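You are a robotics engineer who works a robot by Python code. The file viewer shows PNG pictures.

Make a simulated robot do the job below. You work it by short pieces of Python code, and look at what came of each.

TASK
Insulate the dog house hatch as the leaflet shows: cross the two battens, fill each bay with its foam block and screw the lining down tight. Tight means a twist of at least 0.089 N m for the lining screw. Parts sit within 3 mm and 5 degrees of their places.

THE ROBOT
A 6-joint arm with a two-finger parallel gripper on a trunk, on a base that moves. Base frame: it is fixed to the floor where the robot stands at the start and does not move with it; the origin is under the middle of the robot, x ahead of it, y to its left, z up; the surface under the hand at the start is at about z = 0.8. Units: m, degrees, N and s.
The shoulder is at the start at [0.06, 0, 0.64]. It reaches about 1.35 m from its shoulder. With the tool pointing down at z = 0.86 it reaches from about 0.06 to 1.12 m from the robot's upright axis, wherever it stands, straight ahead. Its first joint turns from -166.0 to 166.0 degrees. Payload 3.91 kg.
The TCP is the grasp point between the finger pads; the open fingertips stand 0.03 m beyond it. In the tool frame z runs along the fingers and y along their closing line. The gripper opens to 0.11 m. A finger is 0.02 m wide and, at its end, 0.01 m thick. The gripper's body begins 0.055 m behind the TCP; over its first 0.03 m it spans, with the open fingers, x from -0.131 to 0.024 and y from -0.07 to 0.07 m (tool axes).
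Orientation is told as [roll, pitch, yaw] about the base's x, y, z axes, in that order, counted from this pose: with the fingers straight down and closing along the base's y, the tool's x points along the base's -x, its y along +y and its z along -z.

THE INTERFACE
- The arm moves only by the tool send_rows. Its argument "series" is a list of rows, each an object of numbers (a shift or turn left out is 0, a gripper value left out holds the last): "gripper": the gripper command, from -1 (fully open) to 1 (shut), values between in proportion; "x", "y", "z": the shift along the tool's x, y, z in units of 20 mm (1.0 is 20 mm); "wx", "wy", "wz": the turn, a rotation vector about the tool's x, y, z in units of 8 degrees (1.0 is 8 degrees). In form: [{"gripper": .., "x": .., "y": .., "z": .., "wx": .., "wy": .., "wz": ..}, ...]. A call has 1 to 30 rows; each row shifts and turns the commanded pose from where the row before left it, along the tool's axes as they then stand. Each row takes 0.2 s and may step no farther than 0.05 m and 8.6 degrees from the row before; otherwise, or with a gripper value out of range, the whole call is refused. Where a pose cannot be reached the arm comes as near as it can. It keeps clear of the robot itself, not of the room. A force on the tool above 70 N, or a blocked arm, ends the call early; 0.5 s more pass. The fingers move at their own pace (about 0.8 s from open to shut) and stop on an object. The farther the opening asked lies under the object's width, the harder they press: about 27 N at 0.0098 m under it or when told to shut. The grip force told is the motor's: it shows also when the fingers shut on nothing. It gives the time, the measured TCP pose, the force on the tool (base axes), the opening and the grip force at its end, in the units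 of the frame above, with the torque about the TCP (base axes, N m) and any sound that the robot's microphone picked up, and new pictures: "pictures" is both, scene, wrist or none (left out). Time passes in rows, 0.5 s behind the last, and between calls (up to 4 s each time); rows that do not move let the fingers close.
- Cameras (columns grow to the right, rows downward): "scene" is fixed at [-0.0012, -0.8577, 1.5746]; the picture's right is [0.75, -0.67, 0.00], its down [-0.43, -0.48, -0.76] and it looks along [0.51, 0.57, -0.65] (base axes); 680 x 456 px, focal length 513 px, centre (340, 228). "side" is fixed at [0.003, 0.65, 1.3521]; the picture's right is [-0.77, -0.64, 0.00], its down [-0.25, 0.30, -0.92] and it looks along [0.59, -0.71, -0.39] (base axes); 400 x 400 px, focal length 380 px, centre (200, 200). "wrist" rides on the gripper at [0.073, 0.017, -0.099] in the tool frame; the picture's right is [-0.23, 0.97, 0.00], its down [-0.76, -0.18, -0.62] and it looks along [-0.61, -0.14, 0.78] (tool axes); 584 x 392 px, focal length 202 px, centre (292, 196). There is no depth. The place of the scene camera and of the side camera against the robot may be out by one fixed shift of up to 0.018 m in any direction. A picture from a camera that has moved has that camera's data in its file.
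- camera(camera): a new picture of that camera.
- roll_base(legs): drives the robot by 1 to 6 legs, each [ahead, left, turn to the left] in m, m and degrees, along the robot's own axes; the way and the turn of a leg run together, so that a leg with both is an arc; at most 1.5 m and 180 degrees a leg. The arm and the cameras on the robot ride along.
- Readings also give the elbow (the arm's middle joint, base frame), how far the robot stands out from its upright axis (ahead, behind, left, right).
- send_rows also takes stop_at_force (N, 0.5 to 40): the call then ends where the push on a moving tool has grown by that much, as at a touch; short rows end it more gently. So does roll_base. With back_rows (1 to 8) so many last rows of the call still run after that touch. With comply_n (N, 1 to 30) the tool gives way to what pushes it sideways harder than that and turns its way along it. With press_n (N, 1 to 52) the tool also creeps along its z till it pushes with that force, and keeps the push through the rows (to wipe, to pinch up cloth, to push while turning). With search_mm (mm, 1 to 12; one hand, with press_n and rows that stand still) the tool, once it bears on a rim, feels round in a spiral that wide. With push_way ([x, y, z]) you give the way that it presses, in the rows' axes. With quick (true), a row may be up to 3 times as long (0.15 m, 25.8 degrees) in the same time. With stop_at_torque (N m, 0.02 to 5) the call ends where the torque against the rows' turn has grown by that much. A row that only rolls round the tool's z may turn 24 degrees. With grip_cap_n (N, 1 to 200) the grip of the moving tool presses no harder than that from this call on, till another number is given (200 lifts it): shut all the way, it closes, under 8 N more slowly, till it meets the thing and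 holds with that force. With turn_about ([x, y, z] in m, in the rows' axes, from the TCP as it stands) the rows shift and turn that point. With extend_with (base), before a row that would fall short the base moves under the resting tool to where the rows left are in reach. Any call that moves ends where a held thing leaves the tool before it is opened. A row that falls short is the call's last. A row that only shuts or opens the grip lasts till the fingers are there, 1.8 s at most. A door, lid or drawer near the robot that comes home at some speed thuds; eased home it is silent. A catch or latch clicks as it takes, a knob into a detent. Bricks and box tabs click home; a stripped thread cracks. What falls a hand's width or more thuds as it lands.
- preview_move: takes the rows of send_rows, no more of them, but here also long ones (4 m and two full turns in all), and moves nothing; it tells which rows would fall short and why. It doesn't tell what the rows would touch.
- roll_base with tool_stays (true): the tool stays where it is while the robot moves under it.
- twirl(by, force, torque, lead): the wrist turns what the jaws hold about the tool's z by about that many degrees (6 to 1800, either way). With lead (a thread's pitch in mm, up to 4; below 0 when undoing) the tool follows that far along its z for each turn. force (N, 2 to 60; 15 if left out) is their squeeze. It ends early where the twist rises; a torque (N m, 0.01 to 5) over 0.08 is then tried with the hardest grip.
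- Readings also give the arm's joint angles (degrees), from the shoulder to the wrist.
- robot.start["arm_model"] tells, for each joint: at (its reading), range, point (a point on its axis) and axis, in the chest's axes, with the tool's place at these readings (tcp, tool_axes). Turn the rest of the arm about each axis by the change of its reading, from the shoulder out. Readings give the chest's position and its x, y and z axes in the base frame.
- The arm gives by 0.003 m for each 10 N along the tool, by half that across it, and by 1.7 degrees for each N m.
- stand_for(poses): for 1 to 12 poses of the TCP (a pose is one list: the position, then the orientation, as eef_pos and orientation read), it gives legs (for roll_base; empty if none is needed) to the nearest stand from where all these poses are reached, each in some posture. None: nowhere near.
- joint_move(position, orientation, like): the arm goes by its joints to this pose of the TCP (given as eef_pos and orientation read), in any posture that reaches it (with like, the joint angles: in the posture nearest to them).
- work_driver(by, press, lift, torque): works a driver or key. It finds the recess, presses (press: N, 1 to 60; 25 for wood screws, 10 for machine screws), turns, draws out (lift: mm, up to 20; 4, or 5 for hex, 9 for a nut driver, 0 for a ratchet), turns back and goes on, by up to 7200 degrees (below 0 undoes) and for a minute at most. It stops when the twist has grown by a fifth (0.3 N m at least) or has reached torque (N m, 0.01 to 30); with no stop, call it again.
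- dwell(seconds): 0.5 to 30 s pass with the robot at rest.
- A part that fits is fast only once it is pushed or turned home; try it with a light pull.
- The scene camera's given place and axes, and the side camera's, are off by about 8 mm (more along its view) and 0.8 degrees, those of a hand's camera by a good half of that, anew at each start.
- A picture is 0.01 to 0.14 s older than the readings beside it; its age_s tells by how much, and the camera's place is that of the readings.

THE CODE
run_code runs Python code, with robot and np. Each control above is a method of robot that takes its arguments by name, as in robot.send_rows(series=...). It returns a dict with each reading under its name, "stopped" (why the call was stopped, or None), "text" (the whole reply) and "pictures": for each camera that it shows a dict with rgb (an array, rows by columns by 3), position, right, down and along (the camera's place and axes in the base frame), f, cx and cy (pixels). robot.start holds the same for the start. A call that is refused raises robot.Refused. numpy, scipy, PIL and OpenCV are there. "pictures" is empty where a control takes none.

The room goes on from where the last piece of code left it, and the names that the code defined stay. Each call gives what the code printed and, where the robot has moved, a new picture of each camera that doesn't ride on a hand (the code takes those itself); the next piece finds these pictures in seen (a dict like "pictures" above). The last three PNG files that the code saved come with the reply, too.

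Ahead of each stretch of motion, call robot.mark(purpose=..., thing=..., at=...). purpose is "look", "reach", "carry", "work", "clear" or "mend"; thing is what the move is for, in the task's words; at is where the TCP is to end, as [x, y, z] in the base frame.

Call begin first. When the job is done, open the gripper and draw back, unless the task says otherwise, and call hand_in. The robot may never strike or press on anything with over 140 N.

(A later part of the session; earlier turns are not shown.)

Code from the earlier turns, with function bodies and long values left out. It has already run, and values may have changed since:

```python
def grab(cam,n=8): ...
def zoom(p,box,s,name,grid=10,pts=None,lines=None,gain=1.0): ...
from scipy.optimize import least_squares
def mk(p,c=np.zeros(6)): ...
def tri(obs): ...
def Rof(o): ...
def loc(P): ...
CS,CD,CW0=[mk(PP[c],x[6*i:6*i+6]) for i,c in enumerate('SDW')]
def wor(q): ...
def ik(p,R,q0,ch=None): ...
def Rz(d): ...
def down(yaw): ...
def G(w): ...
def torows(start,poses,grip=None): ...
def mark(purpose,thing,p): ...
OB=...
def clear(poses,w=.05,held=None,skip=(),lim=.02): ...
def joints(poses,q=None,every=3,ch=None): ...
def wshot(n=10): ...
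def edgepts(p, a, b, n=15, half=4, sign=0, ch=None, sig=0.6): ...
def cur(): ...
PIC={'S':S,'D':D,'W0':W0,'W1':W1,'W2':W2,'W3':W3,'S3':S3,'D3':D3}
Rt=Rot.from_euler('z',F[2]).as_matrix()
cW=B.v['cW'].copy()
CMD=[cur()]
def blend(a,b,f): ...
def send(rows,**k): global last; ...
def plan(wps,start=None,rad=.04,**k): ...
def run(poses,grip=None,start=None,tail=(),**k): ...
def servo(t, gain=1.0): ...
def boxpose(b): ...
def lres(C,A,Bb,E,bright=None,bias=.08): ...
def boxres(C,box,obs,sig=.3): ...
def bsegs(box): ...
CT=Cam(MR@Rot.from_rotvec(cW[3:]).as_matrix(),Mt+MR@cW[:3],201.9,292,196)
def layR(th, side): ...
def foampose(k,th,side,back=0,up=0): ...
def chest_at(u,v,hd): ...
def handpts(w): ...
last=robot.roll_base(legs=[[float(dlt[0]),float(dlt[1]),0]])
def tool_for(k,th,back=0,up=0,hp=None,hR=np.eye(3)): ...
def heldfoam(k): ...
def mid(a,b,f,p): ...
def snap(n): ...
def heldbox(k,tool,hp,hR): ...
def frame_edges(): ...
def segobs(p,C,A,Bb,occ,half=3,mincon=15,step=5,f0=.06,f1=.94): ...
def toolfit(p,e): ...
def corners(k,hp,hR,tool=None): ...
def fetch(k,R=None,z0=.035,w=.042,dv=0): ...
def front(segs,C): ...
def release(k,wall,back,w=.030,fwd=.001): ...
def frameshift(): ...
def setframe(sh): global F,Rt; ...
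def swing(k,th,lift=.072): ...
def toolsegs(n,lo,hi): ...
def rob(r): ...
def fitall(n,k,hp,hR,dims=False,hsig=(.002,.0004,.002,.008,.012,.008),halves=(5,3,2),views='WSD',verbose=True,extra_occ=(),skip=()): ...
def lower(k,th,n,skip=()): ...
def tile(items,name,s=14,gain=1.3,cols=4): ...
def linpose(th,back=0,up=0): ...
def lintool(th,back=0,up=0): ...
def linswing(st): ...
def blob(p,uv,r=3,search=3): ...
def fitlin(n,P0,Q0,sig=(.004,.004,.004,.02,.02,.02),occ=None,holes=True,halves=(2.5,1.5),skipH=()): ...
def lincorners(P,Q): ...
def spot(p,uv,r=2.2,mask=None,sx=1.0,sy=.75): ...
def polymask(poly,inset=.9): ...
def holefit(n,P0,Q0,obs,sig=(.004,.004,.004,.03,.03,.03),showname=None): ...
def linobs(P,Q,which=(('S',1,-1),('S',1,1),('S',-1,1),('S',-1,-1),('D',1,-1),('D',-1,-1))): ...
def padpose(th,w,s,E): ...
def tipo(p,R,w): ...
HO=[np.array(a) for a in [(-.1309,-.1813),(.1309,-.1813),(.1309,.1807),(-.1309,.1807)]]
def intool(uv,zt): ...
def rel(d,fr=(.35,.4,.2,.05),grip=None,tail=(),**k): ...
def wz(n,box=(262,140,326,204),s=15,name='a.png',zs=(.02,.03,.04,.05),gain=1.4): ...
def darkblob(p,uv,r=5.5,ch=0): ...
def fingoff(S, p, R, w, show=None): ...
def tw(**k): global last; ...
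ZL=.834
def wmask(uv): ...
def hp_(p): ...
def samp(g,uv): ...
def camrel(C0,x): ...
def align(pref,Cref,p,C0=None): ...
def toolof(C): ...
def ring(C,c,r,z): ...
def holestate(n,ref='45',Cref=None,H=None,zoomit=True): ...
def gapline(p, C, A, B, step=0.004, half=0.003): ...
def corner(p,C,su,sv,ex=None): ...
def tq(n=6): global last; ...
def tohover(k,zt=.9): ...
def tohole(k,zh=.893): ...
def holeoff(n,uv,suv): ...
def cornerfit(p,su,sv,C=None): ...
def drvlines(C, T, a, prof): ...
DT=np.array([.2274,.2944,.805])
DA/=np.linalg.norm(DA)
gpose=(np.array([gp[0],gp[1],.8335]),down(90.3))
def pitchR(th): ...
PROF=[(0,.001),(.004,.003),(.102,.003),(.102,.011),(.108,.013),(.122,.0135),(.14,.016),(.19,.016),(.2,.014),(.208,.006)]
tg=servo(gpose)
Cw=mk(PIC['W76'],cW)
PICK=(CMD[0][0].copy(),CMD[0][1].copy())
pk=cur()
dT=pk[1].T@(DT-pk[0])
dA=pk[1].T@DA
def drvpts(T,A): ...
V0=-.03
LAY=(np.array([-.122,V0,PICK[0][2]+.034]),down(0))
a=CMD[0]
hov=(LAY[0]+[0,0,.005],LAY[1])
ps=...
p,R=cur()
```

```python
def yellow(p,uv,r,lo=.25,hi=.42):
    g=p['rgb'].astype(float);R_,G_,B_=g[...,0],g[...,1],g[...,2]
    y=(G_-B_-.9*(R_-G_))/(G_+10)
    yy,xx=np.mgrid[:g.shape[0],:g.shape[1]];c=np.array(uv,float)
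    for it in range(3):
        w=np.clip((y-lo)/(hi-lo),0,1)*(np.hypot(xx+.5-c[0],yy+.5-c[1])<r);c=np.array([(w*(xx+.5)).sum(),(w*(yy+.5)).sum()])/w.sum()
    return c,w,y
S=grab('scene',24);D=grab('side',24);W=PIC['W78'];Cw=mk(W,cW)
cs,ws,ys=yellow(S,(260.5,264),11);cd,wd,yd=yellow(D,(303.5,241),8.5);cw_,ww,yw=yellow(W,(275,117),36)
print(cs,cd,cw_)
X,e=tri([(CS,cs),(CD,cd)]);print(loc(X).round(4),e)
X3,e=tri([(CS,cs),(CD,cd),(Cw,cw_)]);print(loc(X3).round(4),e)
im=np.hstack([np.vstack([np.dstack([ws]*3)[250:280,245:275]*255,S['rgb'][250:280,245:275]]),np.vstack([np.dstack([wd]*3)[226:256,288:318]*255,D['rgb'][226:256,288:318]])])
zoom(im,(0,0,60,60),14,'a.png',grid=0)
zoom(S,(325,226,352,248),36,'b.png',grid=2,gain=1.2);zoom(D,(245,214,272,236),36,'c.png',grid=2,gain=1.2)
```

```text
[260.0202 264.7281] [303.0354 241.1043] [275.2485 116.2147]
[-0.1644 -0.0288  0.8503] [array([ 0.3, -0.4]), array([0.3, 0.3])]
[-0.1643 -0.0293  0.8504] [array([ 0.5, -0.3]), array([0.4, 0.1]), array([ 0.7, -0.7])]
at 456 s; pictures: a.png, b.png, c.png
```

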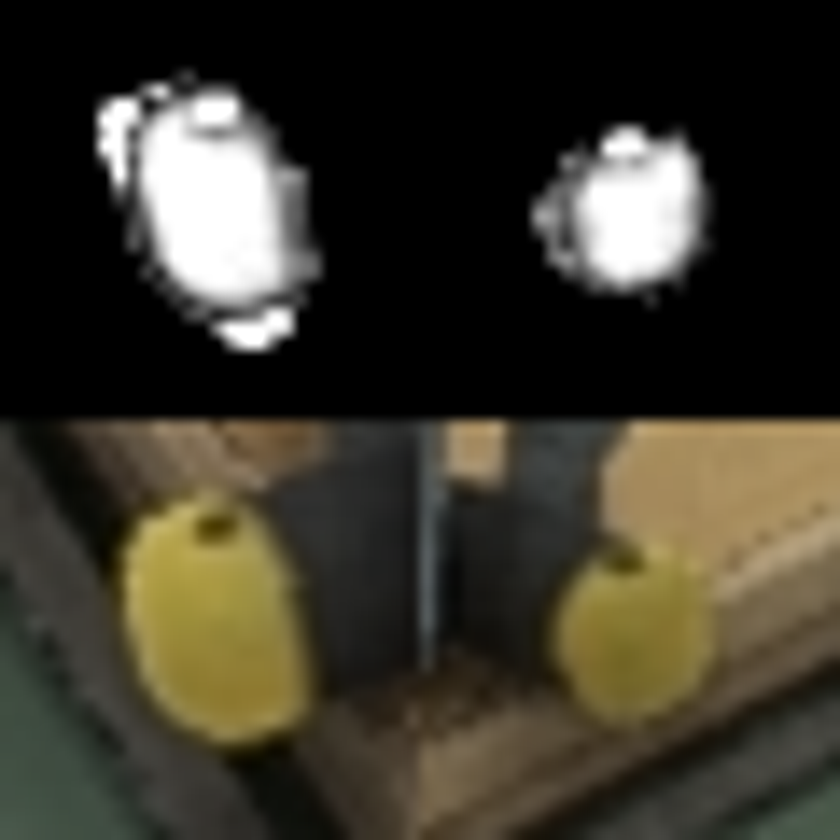

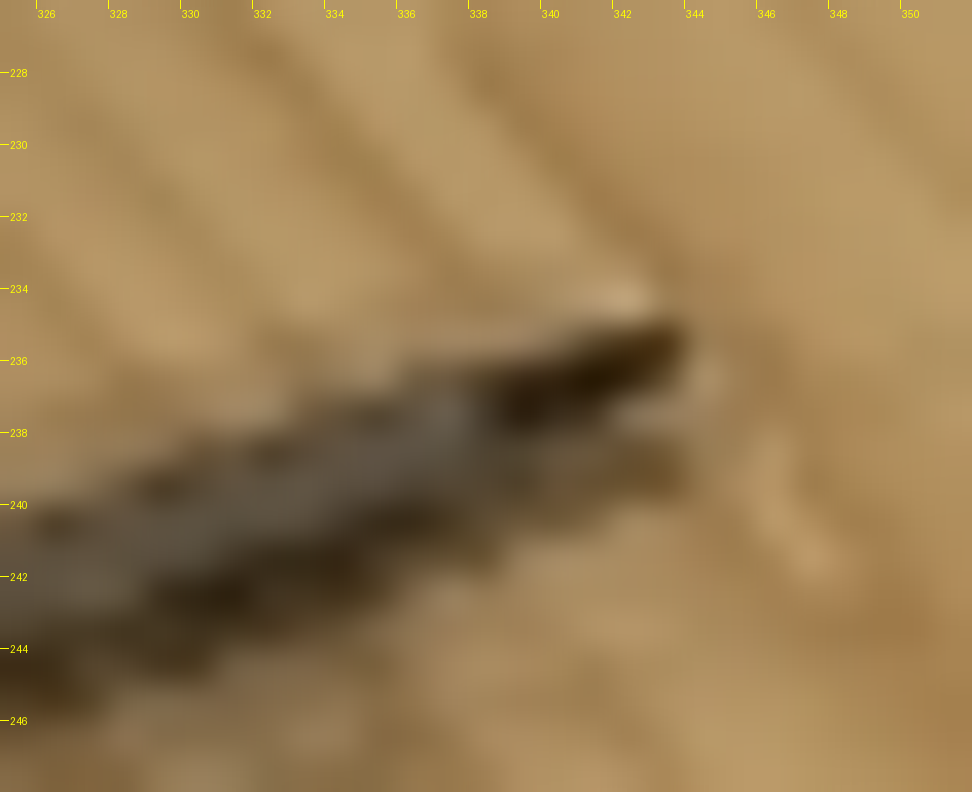

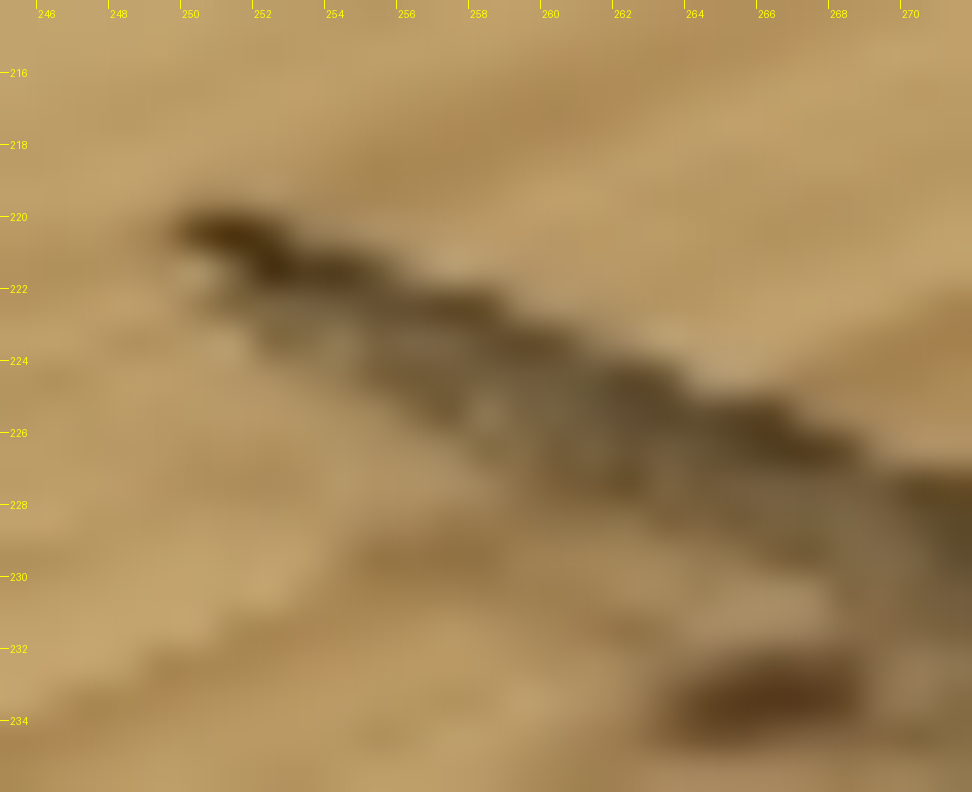

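```python
Xt,e=tri([(CS,(344.1,235.6)),(CD,(249.7,220.3))]);print('tip',loc(Xt).round(4),e)
ES=edgepts(S,(308,245.6),(339,235.9),n=24,half=1.8,sign=-1,ch=(1,0,0));ED=edgepts(D,(253,220.3),(273,227.6),n=18,half=1.6,sign=-1,ch=(1,0,0))
def silres(C,E,T,A,r):
    d=np.array([C.ray(q) for q in E]);n=np.cross(d,Rt@A);n/=np.linalg.norm(n,axis=1)[:,None];n*=np.sign(n[:,2])[:,None]
    return (n@(C.t-wor(T)))-r
caps=[(CS,np.array([260.2,264.4])),(CD,np.array([303.2,241.2])),(Cw,cw_)]
def f(x):
    T=np.array([loc(Xt)[0],x[0],x[1]]);B=np.array([x[4],x[2],x[3]]);A=(B-T)/np.linalg.norm(B-T)
    r=[silres(CS,ES,T,A,x[5])/.001,silres(CD,ED,T,A,x[5])/.001,[(x[5]-.003)/.0003]]
    r+=[(C.proj(wor(B))-c)/s for (C,c),s in zip(caps,(.3,.3,2))]+[(CS.proj(wor(T))-(344.1,235.6))/.4,(CD.proj(wor(T))-(249.7,220.3))/.4]
    return np.concatenate(r)
s=least_squares(f,[-.03,.838,-.029,.85,-.164,.003],x_scale=.001);x=s.x;print(x,np.sqrt(np.diag(np.linalg.inv(s.jac.T@s.jac))),s.fun.round(1))
T2=np.array([loc(Xt)[0],x[0],x[1]]);B2=np.array([x[4],x[2],x[3]]);A2=(B2-T2)/np.linalg.norm(B2-T2);print(T2,A2,np.degrees(np.arcsin(A2[2])),np.linalg.norm(B2-T2))
zoom(S,(240,220,350,290),9,'b.png',grid=10,gain=1.2,lines=drvlines(CS,T2,A2,PROF),pts=ES)
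zoom(D,(240,205,320,260),12,'c.png',grid=10,gain=1.2,lines=drvlines(CD,T2,A2,PROF),pts=ED)
```

```text
tip [ 0.0294 -0.0279  0.8388] [array([ 0., -0.]), array([0., 0.])]
[-0.0279  0.8393 -0.0286  0.8515 -0.1646  0.0034] [0.0004 0.0005 0.0005 0.0006 0.0005 0.0003] [ 3.8  3.8  3.7  0.1 -0.1 -0.4 -0.5 -0.3 -0.2 -0.  -0.1 -0.2 -0.4 -0.5 -0.6 -0.4 -0.3 -0.1 -0.4 -0.3 -0.3 -0.2 -0.7 -1.4 -0.6 -0.5 -0.2 -0.1  0.3  0.3  0.1
  0.2 -0.1  0.   0.1  0.4  0.5  0.3  0.1  0.1  0.2 -0.3  1.5 -0.2 -1.9  0.7 -0.6  0.9 -0.5  0.  -0.5  0.  -0.4]
[ 0.0294 -0.0279  0.8393] [-0.998  -0.0034  0.0626] 3.590312659249588 0.1944428990388603
at 456 s; pictures: b.png, c.png
```

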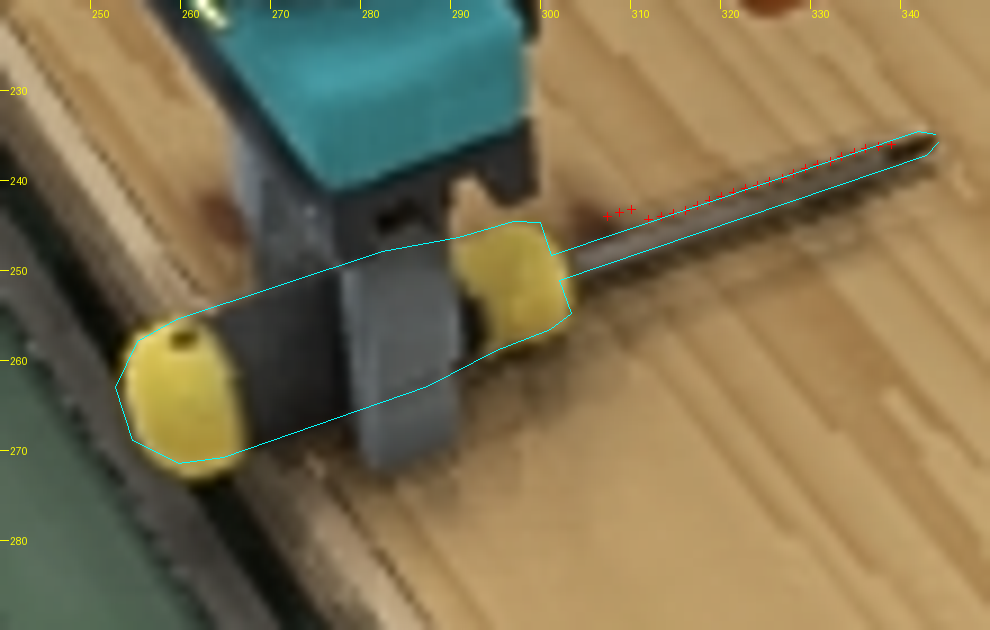

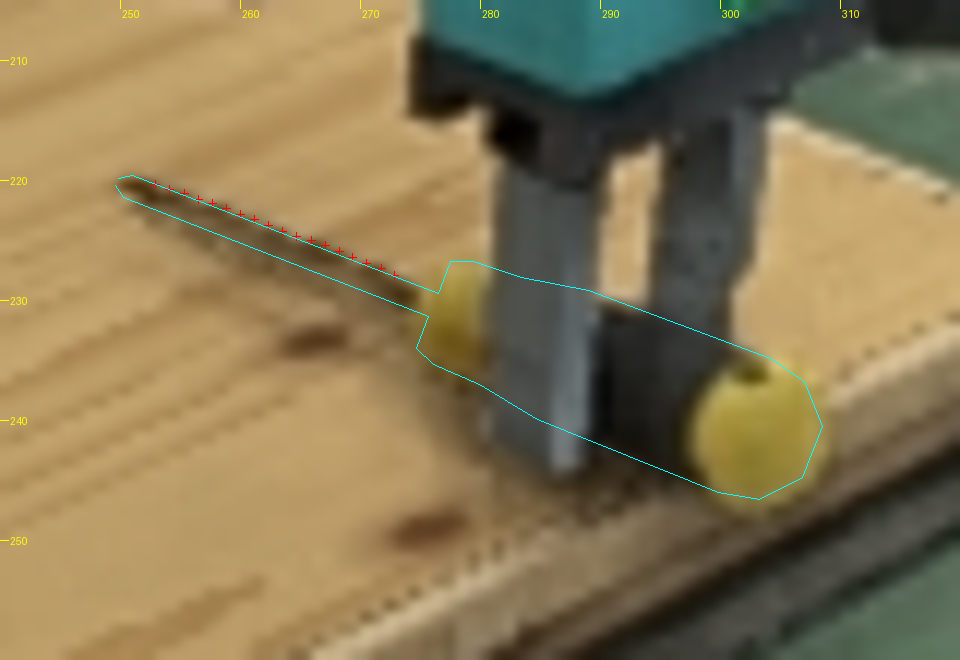

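```python
ES=ES[3:];s=least_squares(f,x,x_scale=.001);x=s.x
T2=np.array([loc(Xt)[0],x[0],x[1]]);B2=np.array([x[4],x[2],x[3]]);A2=(B2-T2)/np.linalg.norm(B2-T2);TH2=np.degrees(np.arcsin(A2[2]));print(T2,B2,TH2)
YA=np.degrees(np.arctan2(-A2[1],-A2[0]));print(YA)
STCP=.183
AX=(T2+A2*STCP,Rz(YA)@pitchR(TH2))
a=CMD[0];tip0=a[0]+a[1][:,2]*.03;tip1=AX[0]+AX[1][:,2]*.03
def swing(a,b,n=None,fr=None):
    t0=a[0]+a[1][:,2]*.03;t1=b[0]+b[1][:,2]*.03;out=[]
    c=lambda R:np.hypot(R[0,2],R[1,2]);c0,c1=c(a[1]),c(b[1])
    for f_ in fr:
        R=blend(a,b,f_)[1];g=(c(R)-c0)/(c1-c0);t=t0+(t1-t0)*f_;t[2]=t0[2]+(t1[2]-t0[2])*g
        out.append((t-R[:,2]*.03,R))
    return out
sp=np.array([.35,.7]+[1]*10+[.7,.35]);FR=np.cumsum(sp)/sp.sum()
ps=swing(a,AX,fr=FR)
clear(ps,.05,lim=.03);joints(ps,every=0)
rows=torows(a,ps,G(.05));print(robot.preview_move(series=rows)['text'])
```

```text
[ 0.0294 -0.0282  0.8395] [-0.1645 -0.0291  0.851 ] 3.379484494193687
0.28372497708806965
14 rows; near: {('tip', 'lid'): (0.0046, 13), ('fing', 'lid'): (0.0052, 13), ('tip', 'cN'): (0.0281, 13), ('fing', 'cN'): (0.0272, 13), ('body', 'table'): (0.0286, 13)}
max step 11.7
every row is in reach
at 456 s; pictures: scene, side
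```

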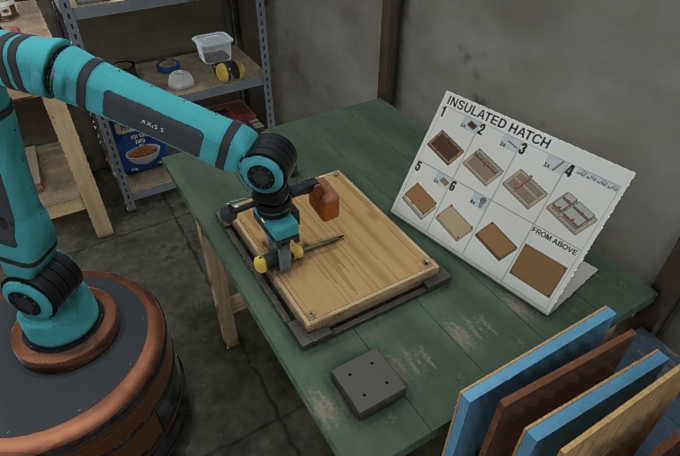

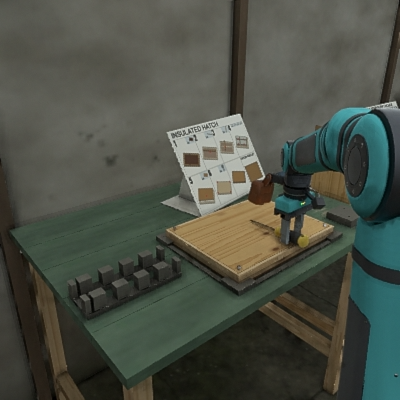

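```python
ps=[(p+[0,0,.003*np.sin(np.pi*f_)],R) for (p,R),f_ in zip(ps,FR)]
mark('reach','screwdriver',AX[0])
run(ps,grip=G(.054))
snap('79')
p,R=cur();print('axis in tool: TCP side',(R.T@(T2+A2*STCP-p)*1000).round(1),'tip',(R.T@(T2-p)*1000).round(1))
def fl(C,p,R,w):
    L=[]
    for s in (-1,1):
        pts=[(.01,s*(w/2+.0105),.003),(.01,s*(w/2+.0105),.03),(-.01,s*(w/2+.0105),.03),(-.01,s*(w/2+.0105),.003)]
        L+=[(C.proj(wor(p+R@a)),C.proj(wor(p+R@b))) for a,b in zip(pts[:-1],pts[1:])]
        pts=[(-.01,s*w/2,-.05),(-.01,s*w/2,.03),(-.01,s*(w/2+.0105),.03)]
        L+=[(C.proj(wor(p+R@a)),C.proj(wor(p+R@b))) for a,b in zip(pts[:-1],pts[1:])]
    return L
zoom(PIC['S79'],(215,215,350,305),7.5,'b.png',grid=10,gain=1.2,lines=drvlines(CS,T2,A2,PROF)+fl(CS,p,R,.054))
zoom(PIC['D79'],(240,195,350,275),9,'c.png',grid=10,gain=1.2,lines=drvlines(CD,T2,A2,PROF)+fl(CD,p,R,.054))
zoom(PIC['W79'],(0,0,584,392),1.8,'a.png',grid=50)
```

```text
stop: None | t 460.1 | uvz [-0.1519 -0.0278  0.8502] (read [-0.1517 -0.0283  0.8496] ) rpy [ -1.5  -86.59   1.69] | F [-0.6  0.1 -0.3] T [-0.016 -0.023  0.   ] | w 0.0536 0.1 | q [72.1, 1.8, 0.0, 135.0, 109.0, 68.6, -139.7]
   err [ 1.4  1.3 -0.1] [-0.09  0.03 -0.09]
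axis in tool: TCP side [-0.  -1.3 -1.4] tip [ -0.1  -1.  181.6]
at 460 s; pictures: scene, side, b.png, c.png, a.png
```

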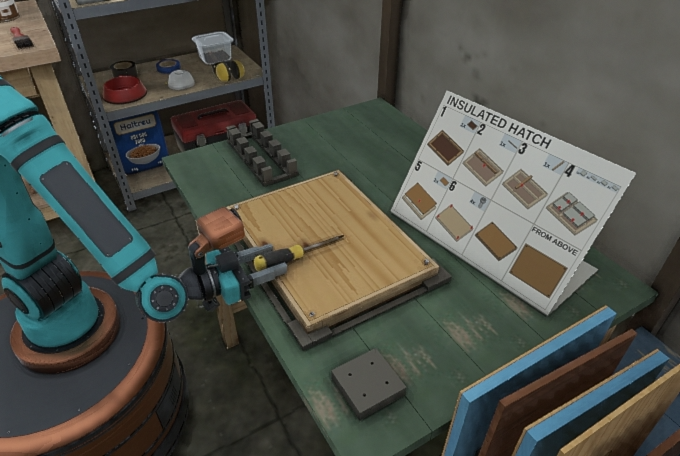

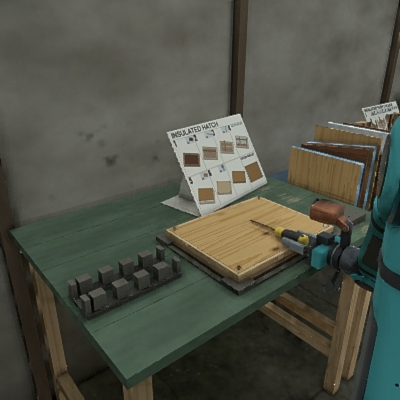

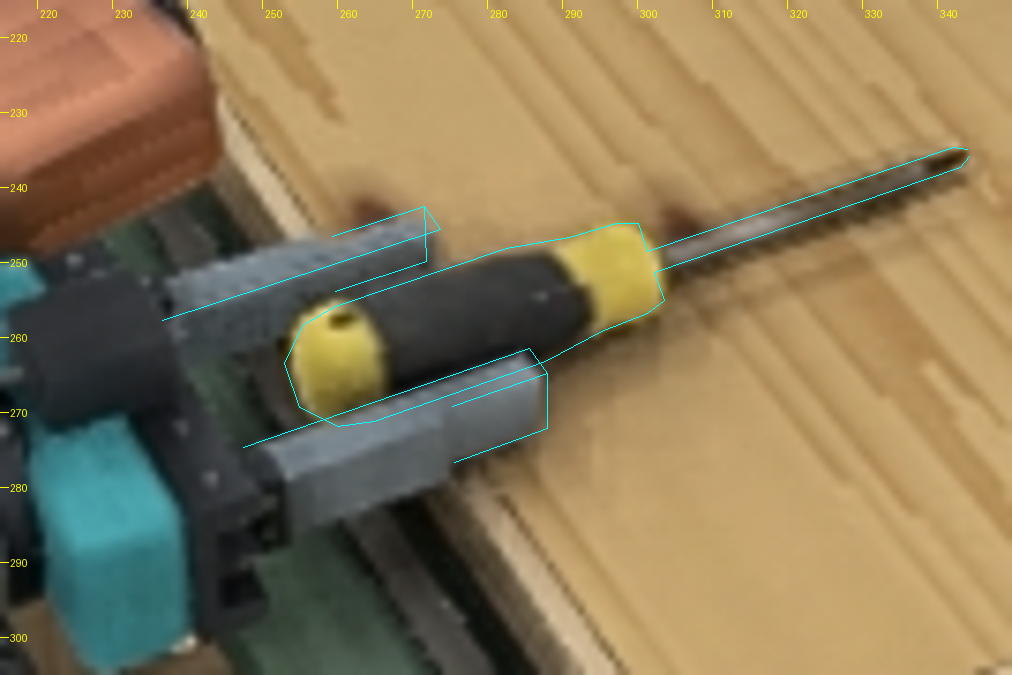

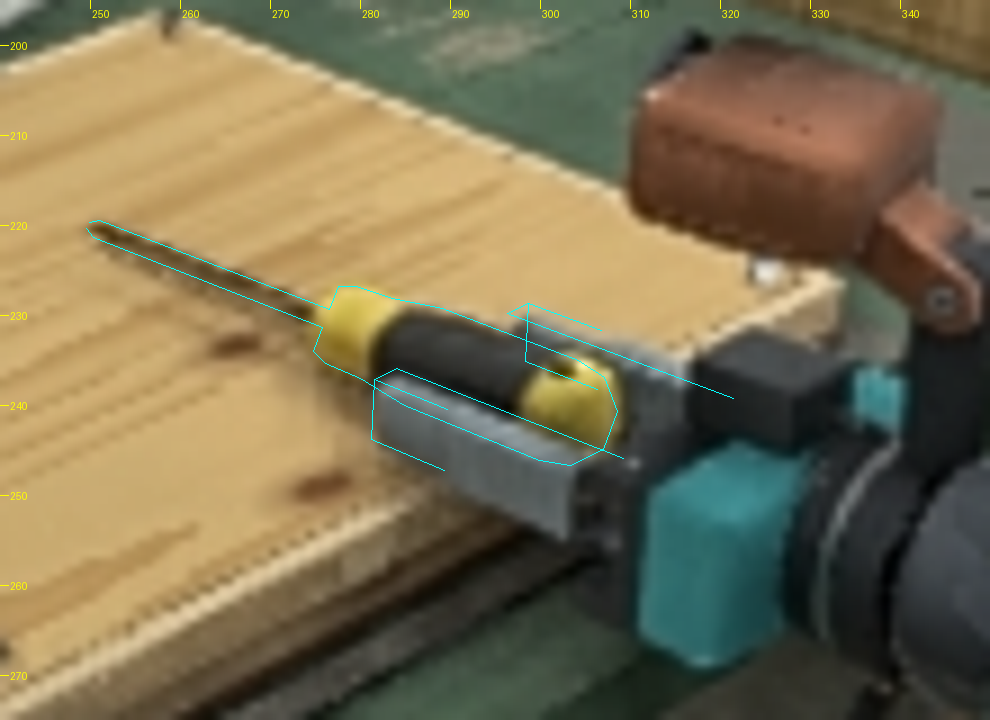

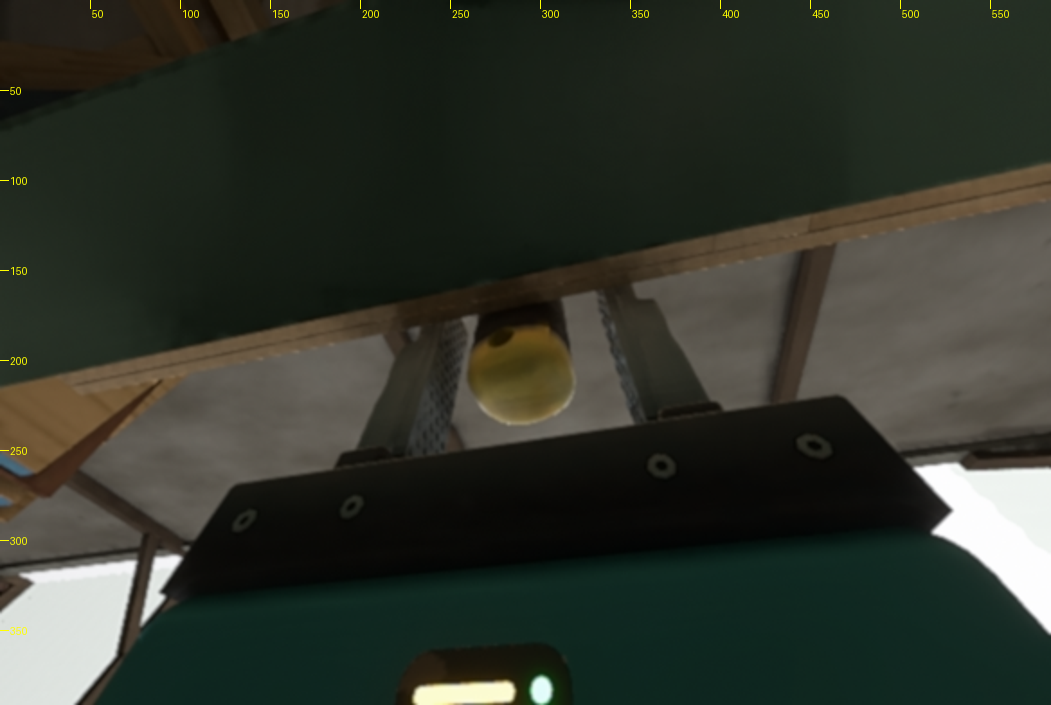

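```python
S=grab('scene',24);D=grab('side',24);w=.0536
def fedge(C,I,xx,yy,z0,z1,ch):
    a=C.proj(wor(p+R@[xx,yy,z0]));b=C.proj(wor(p+R@[xx,yy,z1]))
    E=edgepts(I,a,b,n=10,half=1.8,ch=ch);t=(b-a)/np.linalg.norm(b-a);nn=np.array([-t[1],t[0]]);nn*=np.sign(nn[1])
    d=np.median((E-a)@nn);m=wor(p+R@[xx,yy,(z0+z1)/2])
    J=[(C.proj(m+Rt@R[:,k]*.001)-C.proj(m))@nn for k in (0,1)]
    return d,J,np.std((E-a)@nn)
rowsA=[]
for nm,C,I,sn in (('S',CS,S,-1),('D',CD,D,1)):
    for lab,xx,yy,z0,z1,ch in (('near top inner',-.01,sn*w/2,.004,.026,(0,0,1)),('near bottom outer',.01,sn*(w/2+.0105),.006,.026,(-1,0,1)),('far top outer',-.01,-sn*(w/2+.0105),.006,.024,(-1,0,1)),('far bottom inner',.01,-sn*w/2,.012,.026,(-1,0,1))):
        d,J,sd=fedge(C,I,xx,yy,z0,z1,ch);print(nm,lab,round(d,2),np.round(J,2),round(sd,2))
W=PIC['W79'];c,wv,_=yellow(W,(290,208),34,lo=.15,hi=.3);print(c,[intool(c,z).round(4) for z in (-.012,-.010)])
zoom(W,(240,150,350,250),9,'a.png',grid=10,gain=1.5,lines=drvlines(mk(W,cW),T2,A2,PROF))
```

```text
S near top inner 0.5 [ 0.36 -0.37] 0.04
S near bottom outer 0.55 [ 0.35 -0.37] 0.17
S far top outer 0.25 [ 0.36 -0.33] 0.16
S far bottom inner 0.15 [ 0.35 -0.34] 1.41
D near top inner 0.75 [0.32 0.2 ] 0.05
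D near bottom outer 0.55 [0.31 0.2 ] 0.21
D far top outer 0.8 [0.31 0.18] 0.09
D far bottom inner -1.35 [0.31 0.19] 0.4
[289.7119 206.5653] [array([ 0.0016, -0.002 , -0.012 ]), array([-0.0002, -0.0024, -0.01  ])]
at 460 s; pictures: a.png
```

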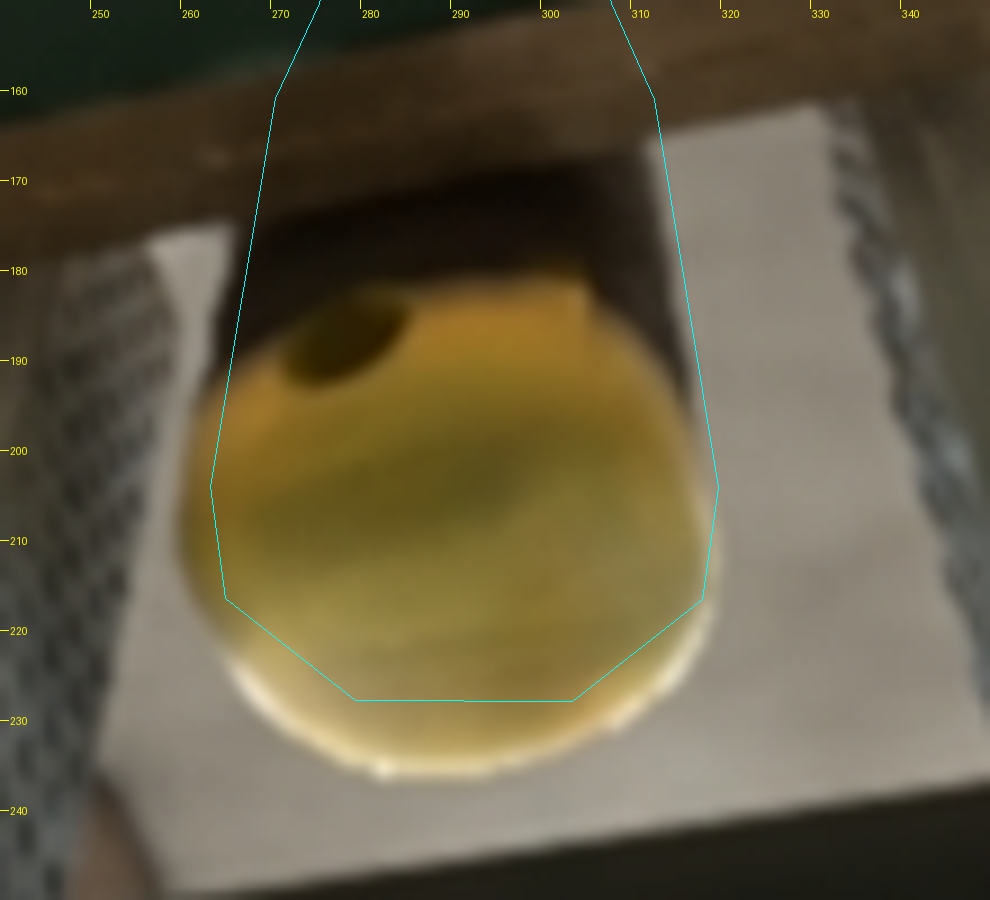

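```python
rel((-.0019,-.0022,0),fr=(.6,.4))
S=grab('scene',24);D=grab('side',24)
def fing_fit(S,D,w):
    A=[];b=[]
    for nm,C,I,sn in (('S',CS,S,-1),('D',CD,D,1)):
        for lab,xx,yy,z0,z1,ch in (('near top inner',-.01,sn*w/2,.004,.026,(0,0,1)),('near bottom outer',.01,sn*(w/2+.0105),.006,.026,(-1,0,1)),('far top outer',-.01,-sn*(w/2+.0105),.006,.024,(-1,0,1))):
            d,J,sd=fedge(C,I,xx,yy,z0,z1,ch);A.append(J);b.append(d)
    o=np.linalg.lstsq(np.array(A),np.array(b),rcond=None)[0];print(np.round(b,2),o.round(2));return o/1000
p,R=cur();o=fing_fit(S,D,.0536);p=p+R[:,:2]@o
print('axis in tool: TCP side',(R.T@(T2+A2*STCP-p)*1000).round(1),'tip',(R.T@(T2-p)*1000).round(1))
W=wshot();c,wv,_=yellow(W,(293,208),34,lo=.15,hi=.3);print(c,[intool(c,z).round(4) for z in (-.012,-.010)])
```

```text
stop: None | t 460.8 | uvz [-0.1535 -0.03    0.8513] (read [-0.1519 -0.0301  0.8511] ) rpy [ -3.1  -86.47   3.34] | F [ 0.7 -0.8 -0.1] T [-0.018 -0.013  0.02 ] | w 0.0536 0.0 | q [72.3, 1.8, 0.0, 134.8, 108.7, 68.6, -139.3]
   err [-0.8  1.  -0.9] [-0.16  0.14 -0.01]
[ 0.1   0.2  -0.15  0.5   0.45  0.7 ] [1.12 0.96]
axis in tool: TCP side [-0.1 -0.1  0.3] tip [ -0.6   0.1 183.3]
[292.0511 202.4867] [array([ 0.0041, -0.0001, -0.012 ]), array([ 0.0025, -0.0004, -0.01  ])]
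at 461 s; pictures: scene, side
```

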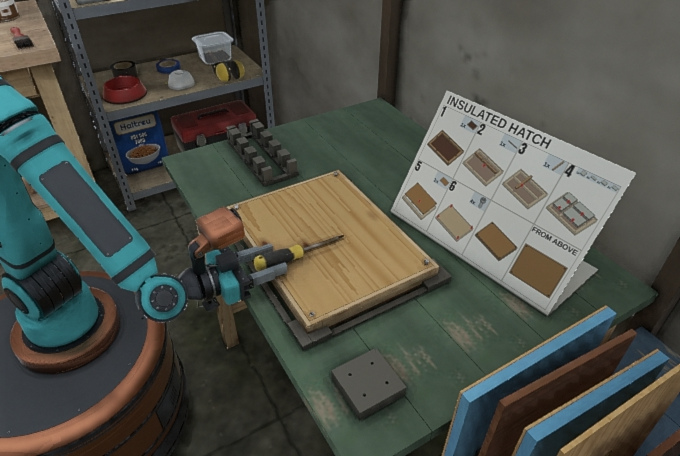

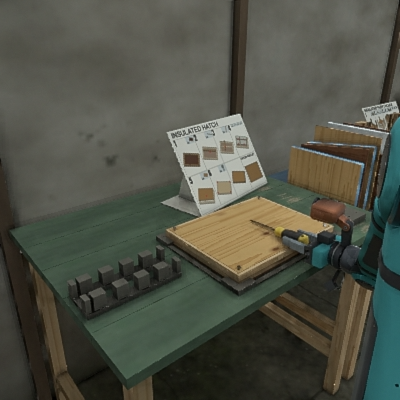

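```python
r=send([{'gripper':1.0},{},{}])
snap('80');p,R=cur()
zoom(PIC['S80'],(215,215,350,305),7.5,'b.png',grid=10,gain=1.2,lines=drvlines(CS,T2,A2,PROF))
zoom(PIC['W80'],(240,150,350,250),9,'a.png',grid=10,gain=1.5,pts=[CT.proj(np.array([0,0,z])) for z in (-.02,-.01,0,.01,.02)])
AXC=(CMD[0][0].copy(),CMD[0][1].copy())
# path to the near right screw
aT=np.array([0,0,.183]);aA=np.array([0,0,-1.])
def dpose(k,h,yaw): return (np.r_[HO[k],ZL+h+.183],down(yaw))
for yaw in (0,-45):
    tg=dpose(0,.022,yaw);a=CMD[0]
    t0=a[0]+a[1]@aT;t1=tg[0]+tg[1]@aT
    qs=[]
    for k in range(4):
        qq=[55,5,0,105,0,70,-45]
        pp,RR=dpose(k,.01,yaw);qq,e=ik(wor(pp),Rt@RR,qq,None);print(yaw,k,qq.round(0),round(e,4))
```

```text
stop: None | t 461.7 | uvz [-0.1529 -0.0304  0.8522] (read [-0.153  -0.0301  0.851 ] ) rpy [ -1.69 -86.54   1.93] | F [-0.  -0.4  0. ] T [0.019 0.064 0.01 ] | w 0.033 27.1 | q [72.3, 1.8, 0.0, 134.7, 108.7, 68.6, -139.4]
   > mean force: [0.04, 0.2, 0.02]
   err [0.  0.2 0.3] [-0.03  0.03 -0.  ]
Traceback (most recent call last):
  File "code160", line 15, in <module>
    pp,RR=dpose(k,.01,yaw);qq,e=ik(wor(pp),Rt@RR,qq,None);print(yaw,k,qq.round(0),round(e,4))
                                ~~^^^^^^^^^^^^^^^^^^^^^^^
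  File "code8", line 33, in ik
    s=least_squares(f,np.array(q0,float)[J]);q=np.zeros(7);q[J]=s.x
                      ~~~~~~~~~~~~~~~~~~^^^
IndexError: only integers, slices (`:`), ellipsis (`...`), numpy.newaxis (`None`) and integer or boolean arrays are valid indices
at 462 s; pictures: scene, side, b.png, a.png
```

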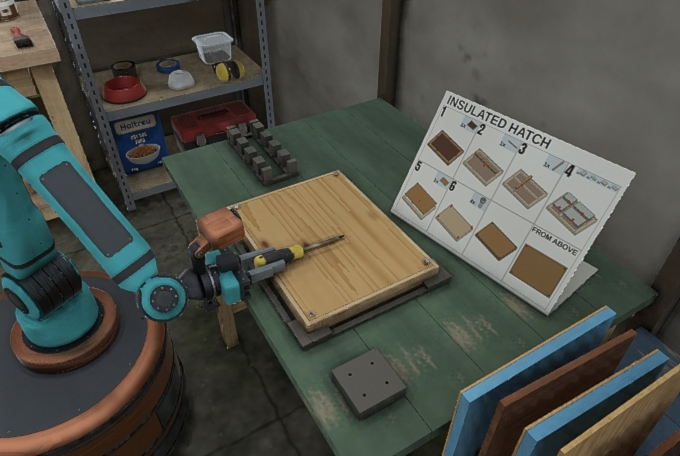

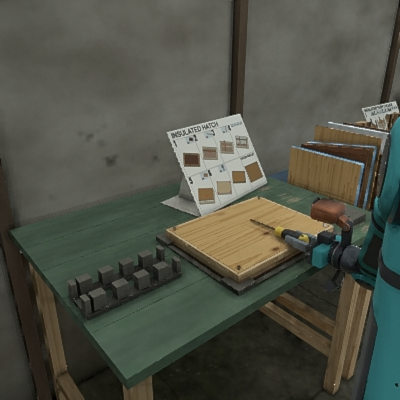

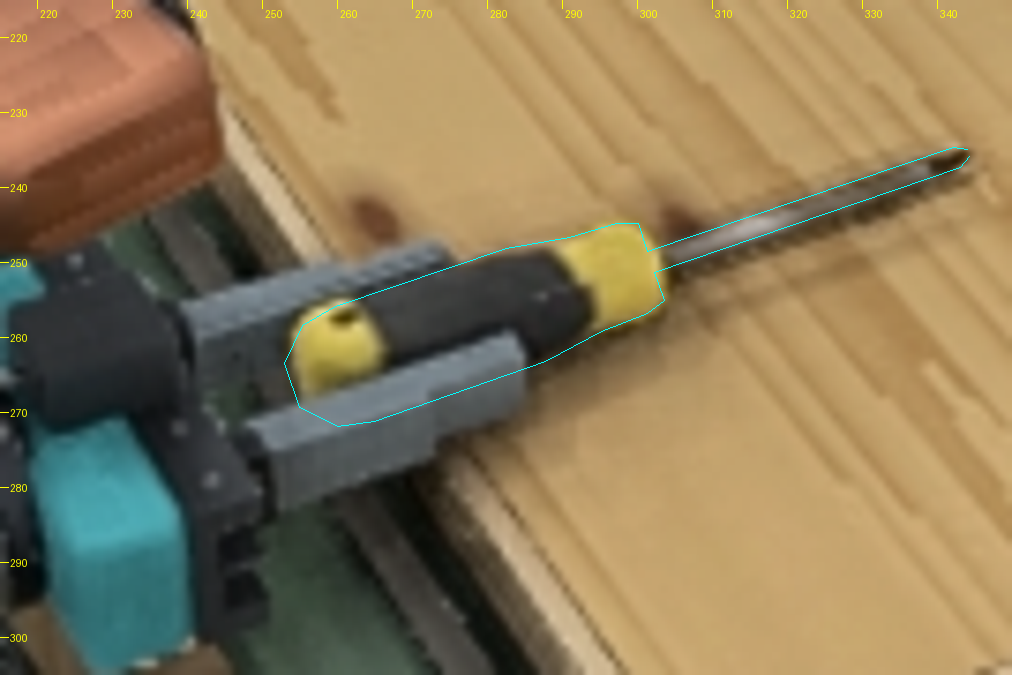

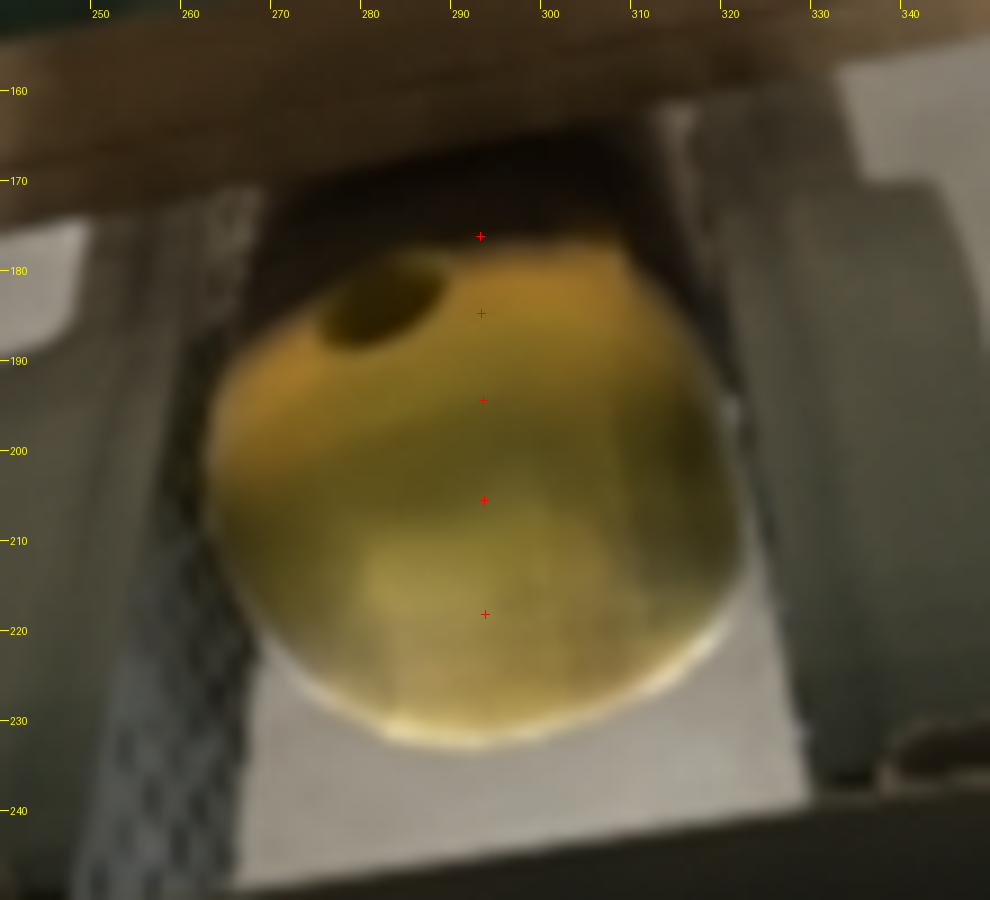

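```python
J=[0,1,3,4,5,6]
print(ik(np.array(last['eef_pos']),Rof(last['orientation']),last['joint angles'],None),last['joint angles'])
for yaw in (0,-45):
    for k in range(4):
        pp,RR=dpose(k,.01,yaw);qq,e=ik(wor(pp),Rt@RR,[55,5,0,105,0,70,-45],None);print(yaw,k,qq.round(0),round(e,4))
def tippath(wps,**k):
    # waypoints are tip poses; returns TCP poses
    a=CMD[0];st=(a[0]+a[1]@aT,a[1])
    return [(p-R@aT,R) for p,R in plan(wps,start=st,**k)]
a=CMD[0];t0=a[0]+a[1]@aT
end=(np.r_[HO[0],ZL+.025],down(-30))
ps=tippath([mid(a,end,.12,t0+[0,0,.03]),mid(a,end,.97,np.r_[HO[0]+[.01,.01],ZL+.05]),end],rad=.03,v=.025,w=7)
clear(ps,.033,held=drvpts(aT,aA),lim=.02);joints(ps,every=2)
print([round(np.linalg.norm(b[0]-a_[0]),3) for a_,b in zip([a]+ps[:-1],ps)])
```

```text
(array([  72.1587,    2.1085,    0.    ,  134.7396,  108.9283,   68.5978, -139.8152]), np.float64(5.334477030293456e-10)) [72.3, 1.8, 0.0, 134.7, 108.7, 68.6, -139.4]
0 0 [ 62.  13.   0.  79.  -0.  88. -52.] 0.0
0 1 [ 49.  35.   0.  45.  -0.  99. -39.] 0.0
0 2 [ 27.  15.   0.  77.  -0.  88. -16.] 0.0
0 3 [ 35.  -9.   0. 104.  -0.  85. -25.] 0.0
-45 0 [62. 13.  0. 79. -0. 88. -7.] 0.0
-45 1 [49. 35.  0. 45. -0. 99.  6.] 0.0
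-45 2 [27. 15.  0. 77. -0. 88. 29.] 0.0
-45 3 [ 35.  -9.   0. 104.  -0.  85.  20.] 0.0
16 rows; near: {('tip', 'lid'): (0.0184, 0), ('held', 'lid'): (0.0101, 0), ('held', 'scr0'): (0.014, 15)}
0 [  72.    0.    0.  134.  107.   66. -136.] 0.0
2 [  70.   -6.    0.  129.   93.   54. -115.] 0.0
4 [ 70.  -8.   0. 121.  71.  49. -90.] 0.0
6 [ 69.  -7.   0. 112.  48.  51. -66.] 0.0
8 [ 67.  -4.   0. 103.  29.  59. -47.] 0.0
10 [ 64.   1.   0.  93.  16.  70. -33.] 0.0
12 [ 62.   8.   0.  82.   6.  83. -25.] 0.0
14 [ 62.  13.   0.  77.   0.  89. -22.] 0.0
15 [ 62.  13.   0.  78.  -0.  89. -22.] 0.0
max step 12.9
[np.float64(0.014), np.float64(0.027), np.float64(0.03), np.float64(0.023), np.float64(0.022), np.float64(0.021), np.float64(0.021), np.float64(0.02), np.float64(0.019), np.float64(0.019), np.float64(0.019), np.float64(0.019), np.float64(0.019), np.float64(0.018), np.float64(0.016), np.float64(0.008)]
at 462 s; pictures: none, as the robot has not moved
```

```python
end=(np.r_[HO[0],ZL+.02],down(-45))
ps=tippath([mid(a,end,.1,t0+[0,0,.03]),mid(a,end,.97,np.r_[HO[0]+[.008,.008],ZL+.048]),end],rad=.03,v=.025,w=7)
clear(ps,.033,held=drvpts(aT,aA),lim=.02);joints(ps,every=0)
mark('carry','screwdriver',ps[-1][0])
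run(ps)
snap('81');p,R=cur()
zoom(PIC['S81'],(280,210,350,330),8,'b.png',grid=10,gain=1.2,lines=drvlines(CS,p+R@aT,R@aA,PROF))
zoom(PIC['D81'],(300,150,360,240),10,'c.png',grid=10,gain=1.2,lines=drvlines(CD,p+R@aT,R@aA,PROF))
zoom(PIC['W81'],(243,80,343,240),6,'a.png',grid=10,gain=1.3,lines=drvlines(mk(PIC['W81'],cW),p+R@aT,R@aA,PROF))
```

```text
17 rows; near: {('tip', 'lid'): (0.0185, 0), ('held', 'lid'): (0.0104, 0), ('held', 'scr0'): (0.009, 16)}
max step 13.8
stop: None | t 465.8 | uvz [-0.1308 -0.1804  1.036 ] (read [-0.1297 -0.1789  1.0363] ) rpy [  0.14   0.11 -45.1 ] | F [ 0.5 -0.2 -1. ] T [-0.002  0.01  -0.02 ] | w 0.033 26.7 | q [62.1, 12.7, 0.0, 78.3, 0.1, 88.9, -6.6]
   err [ 0.1  0.9 -1. ] [ 0.18 -0.03 -0.1 ]
at 466 s; pictures: scene, side, b.png, c.png, a.png
```

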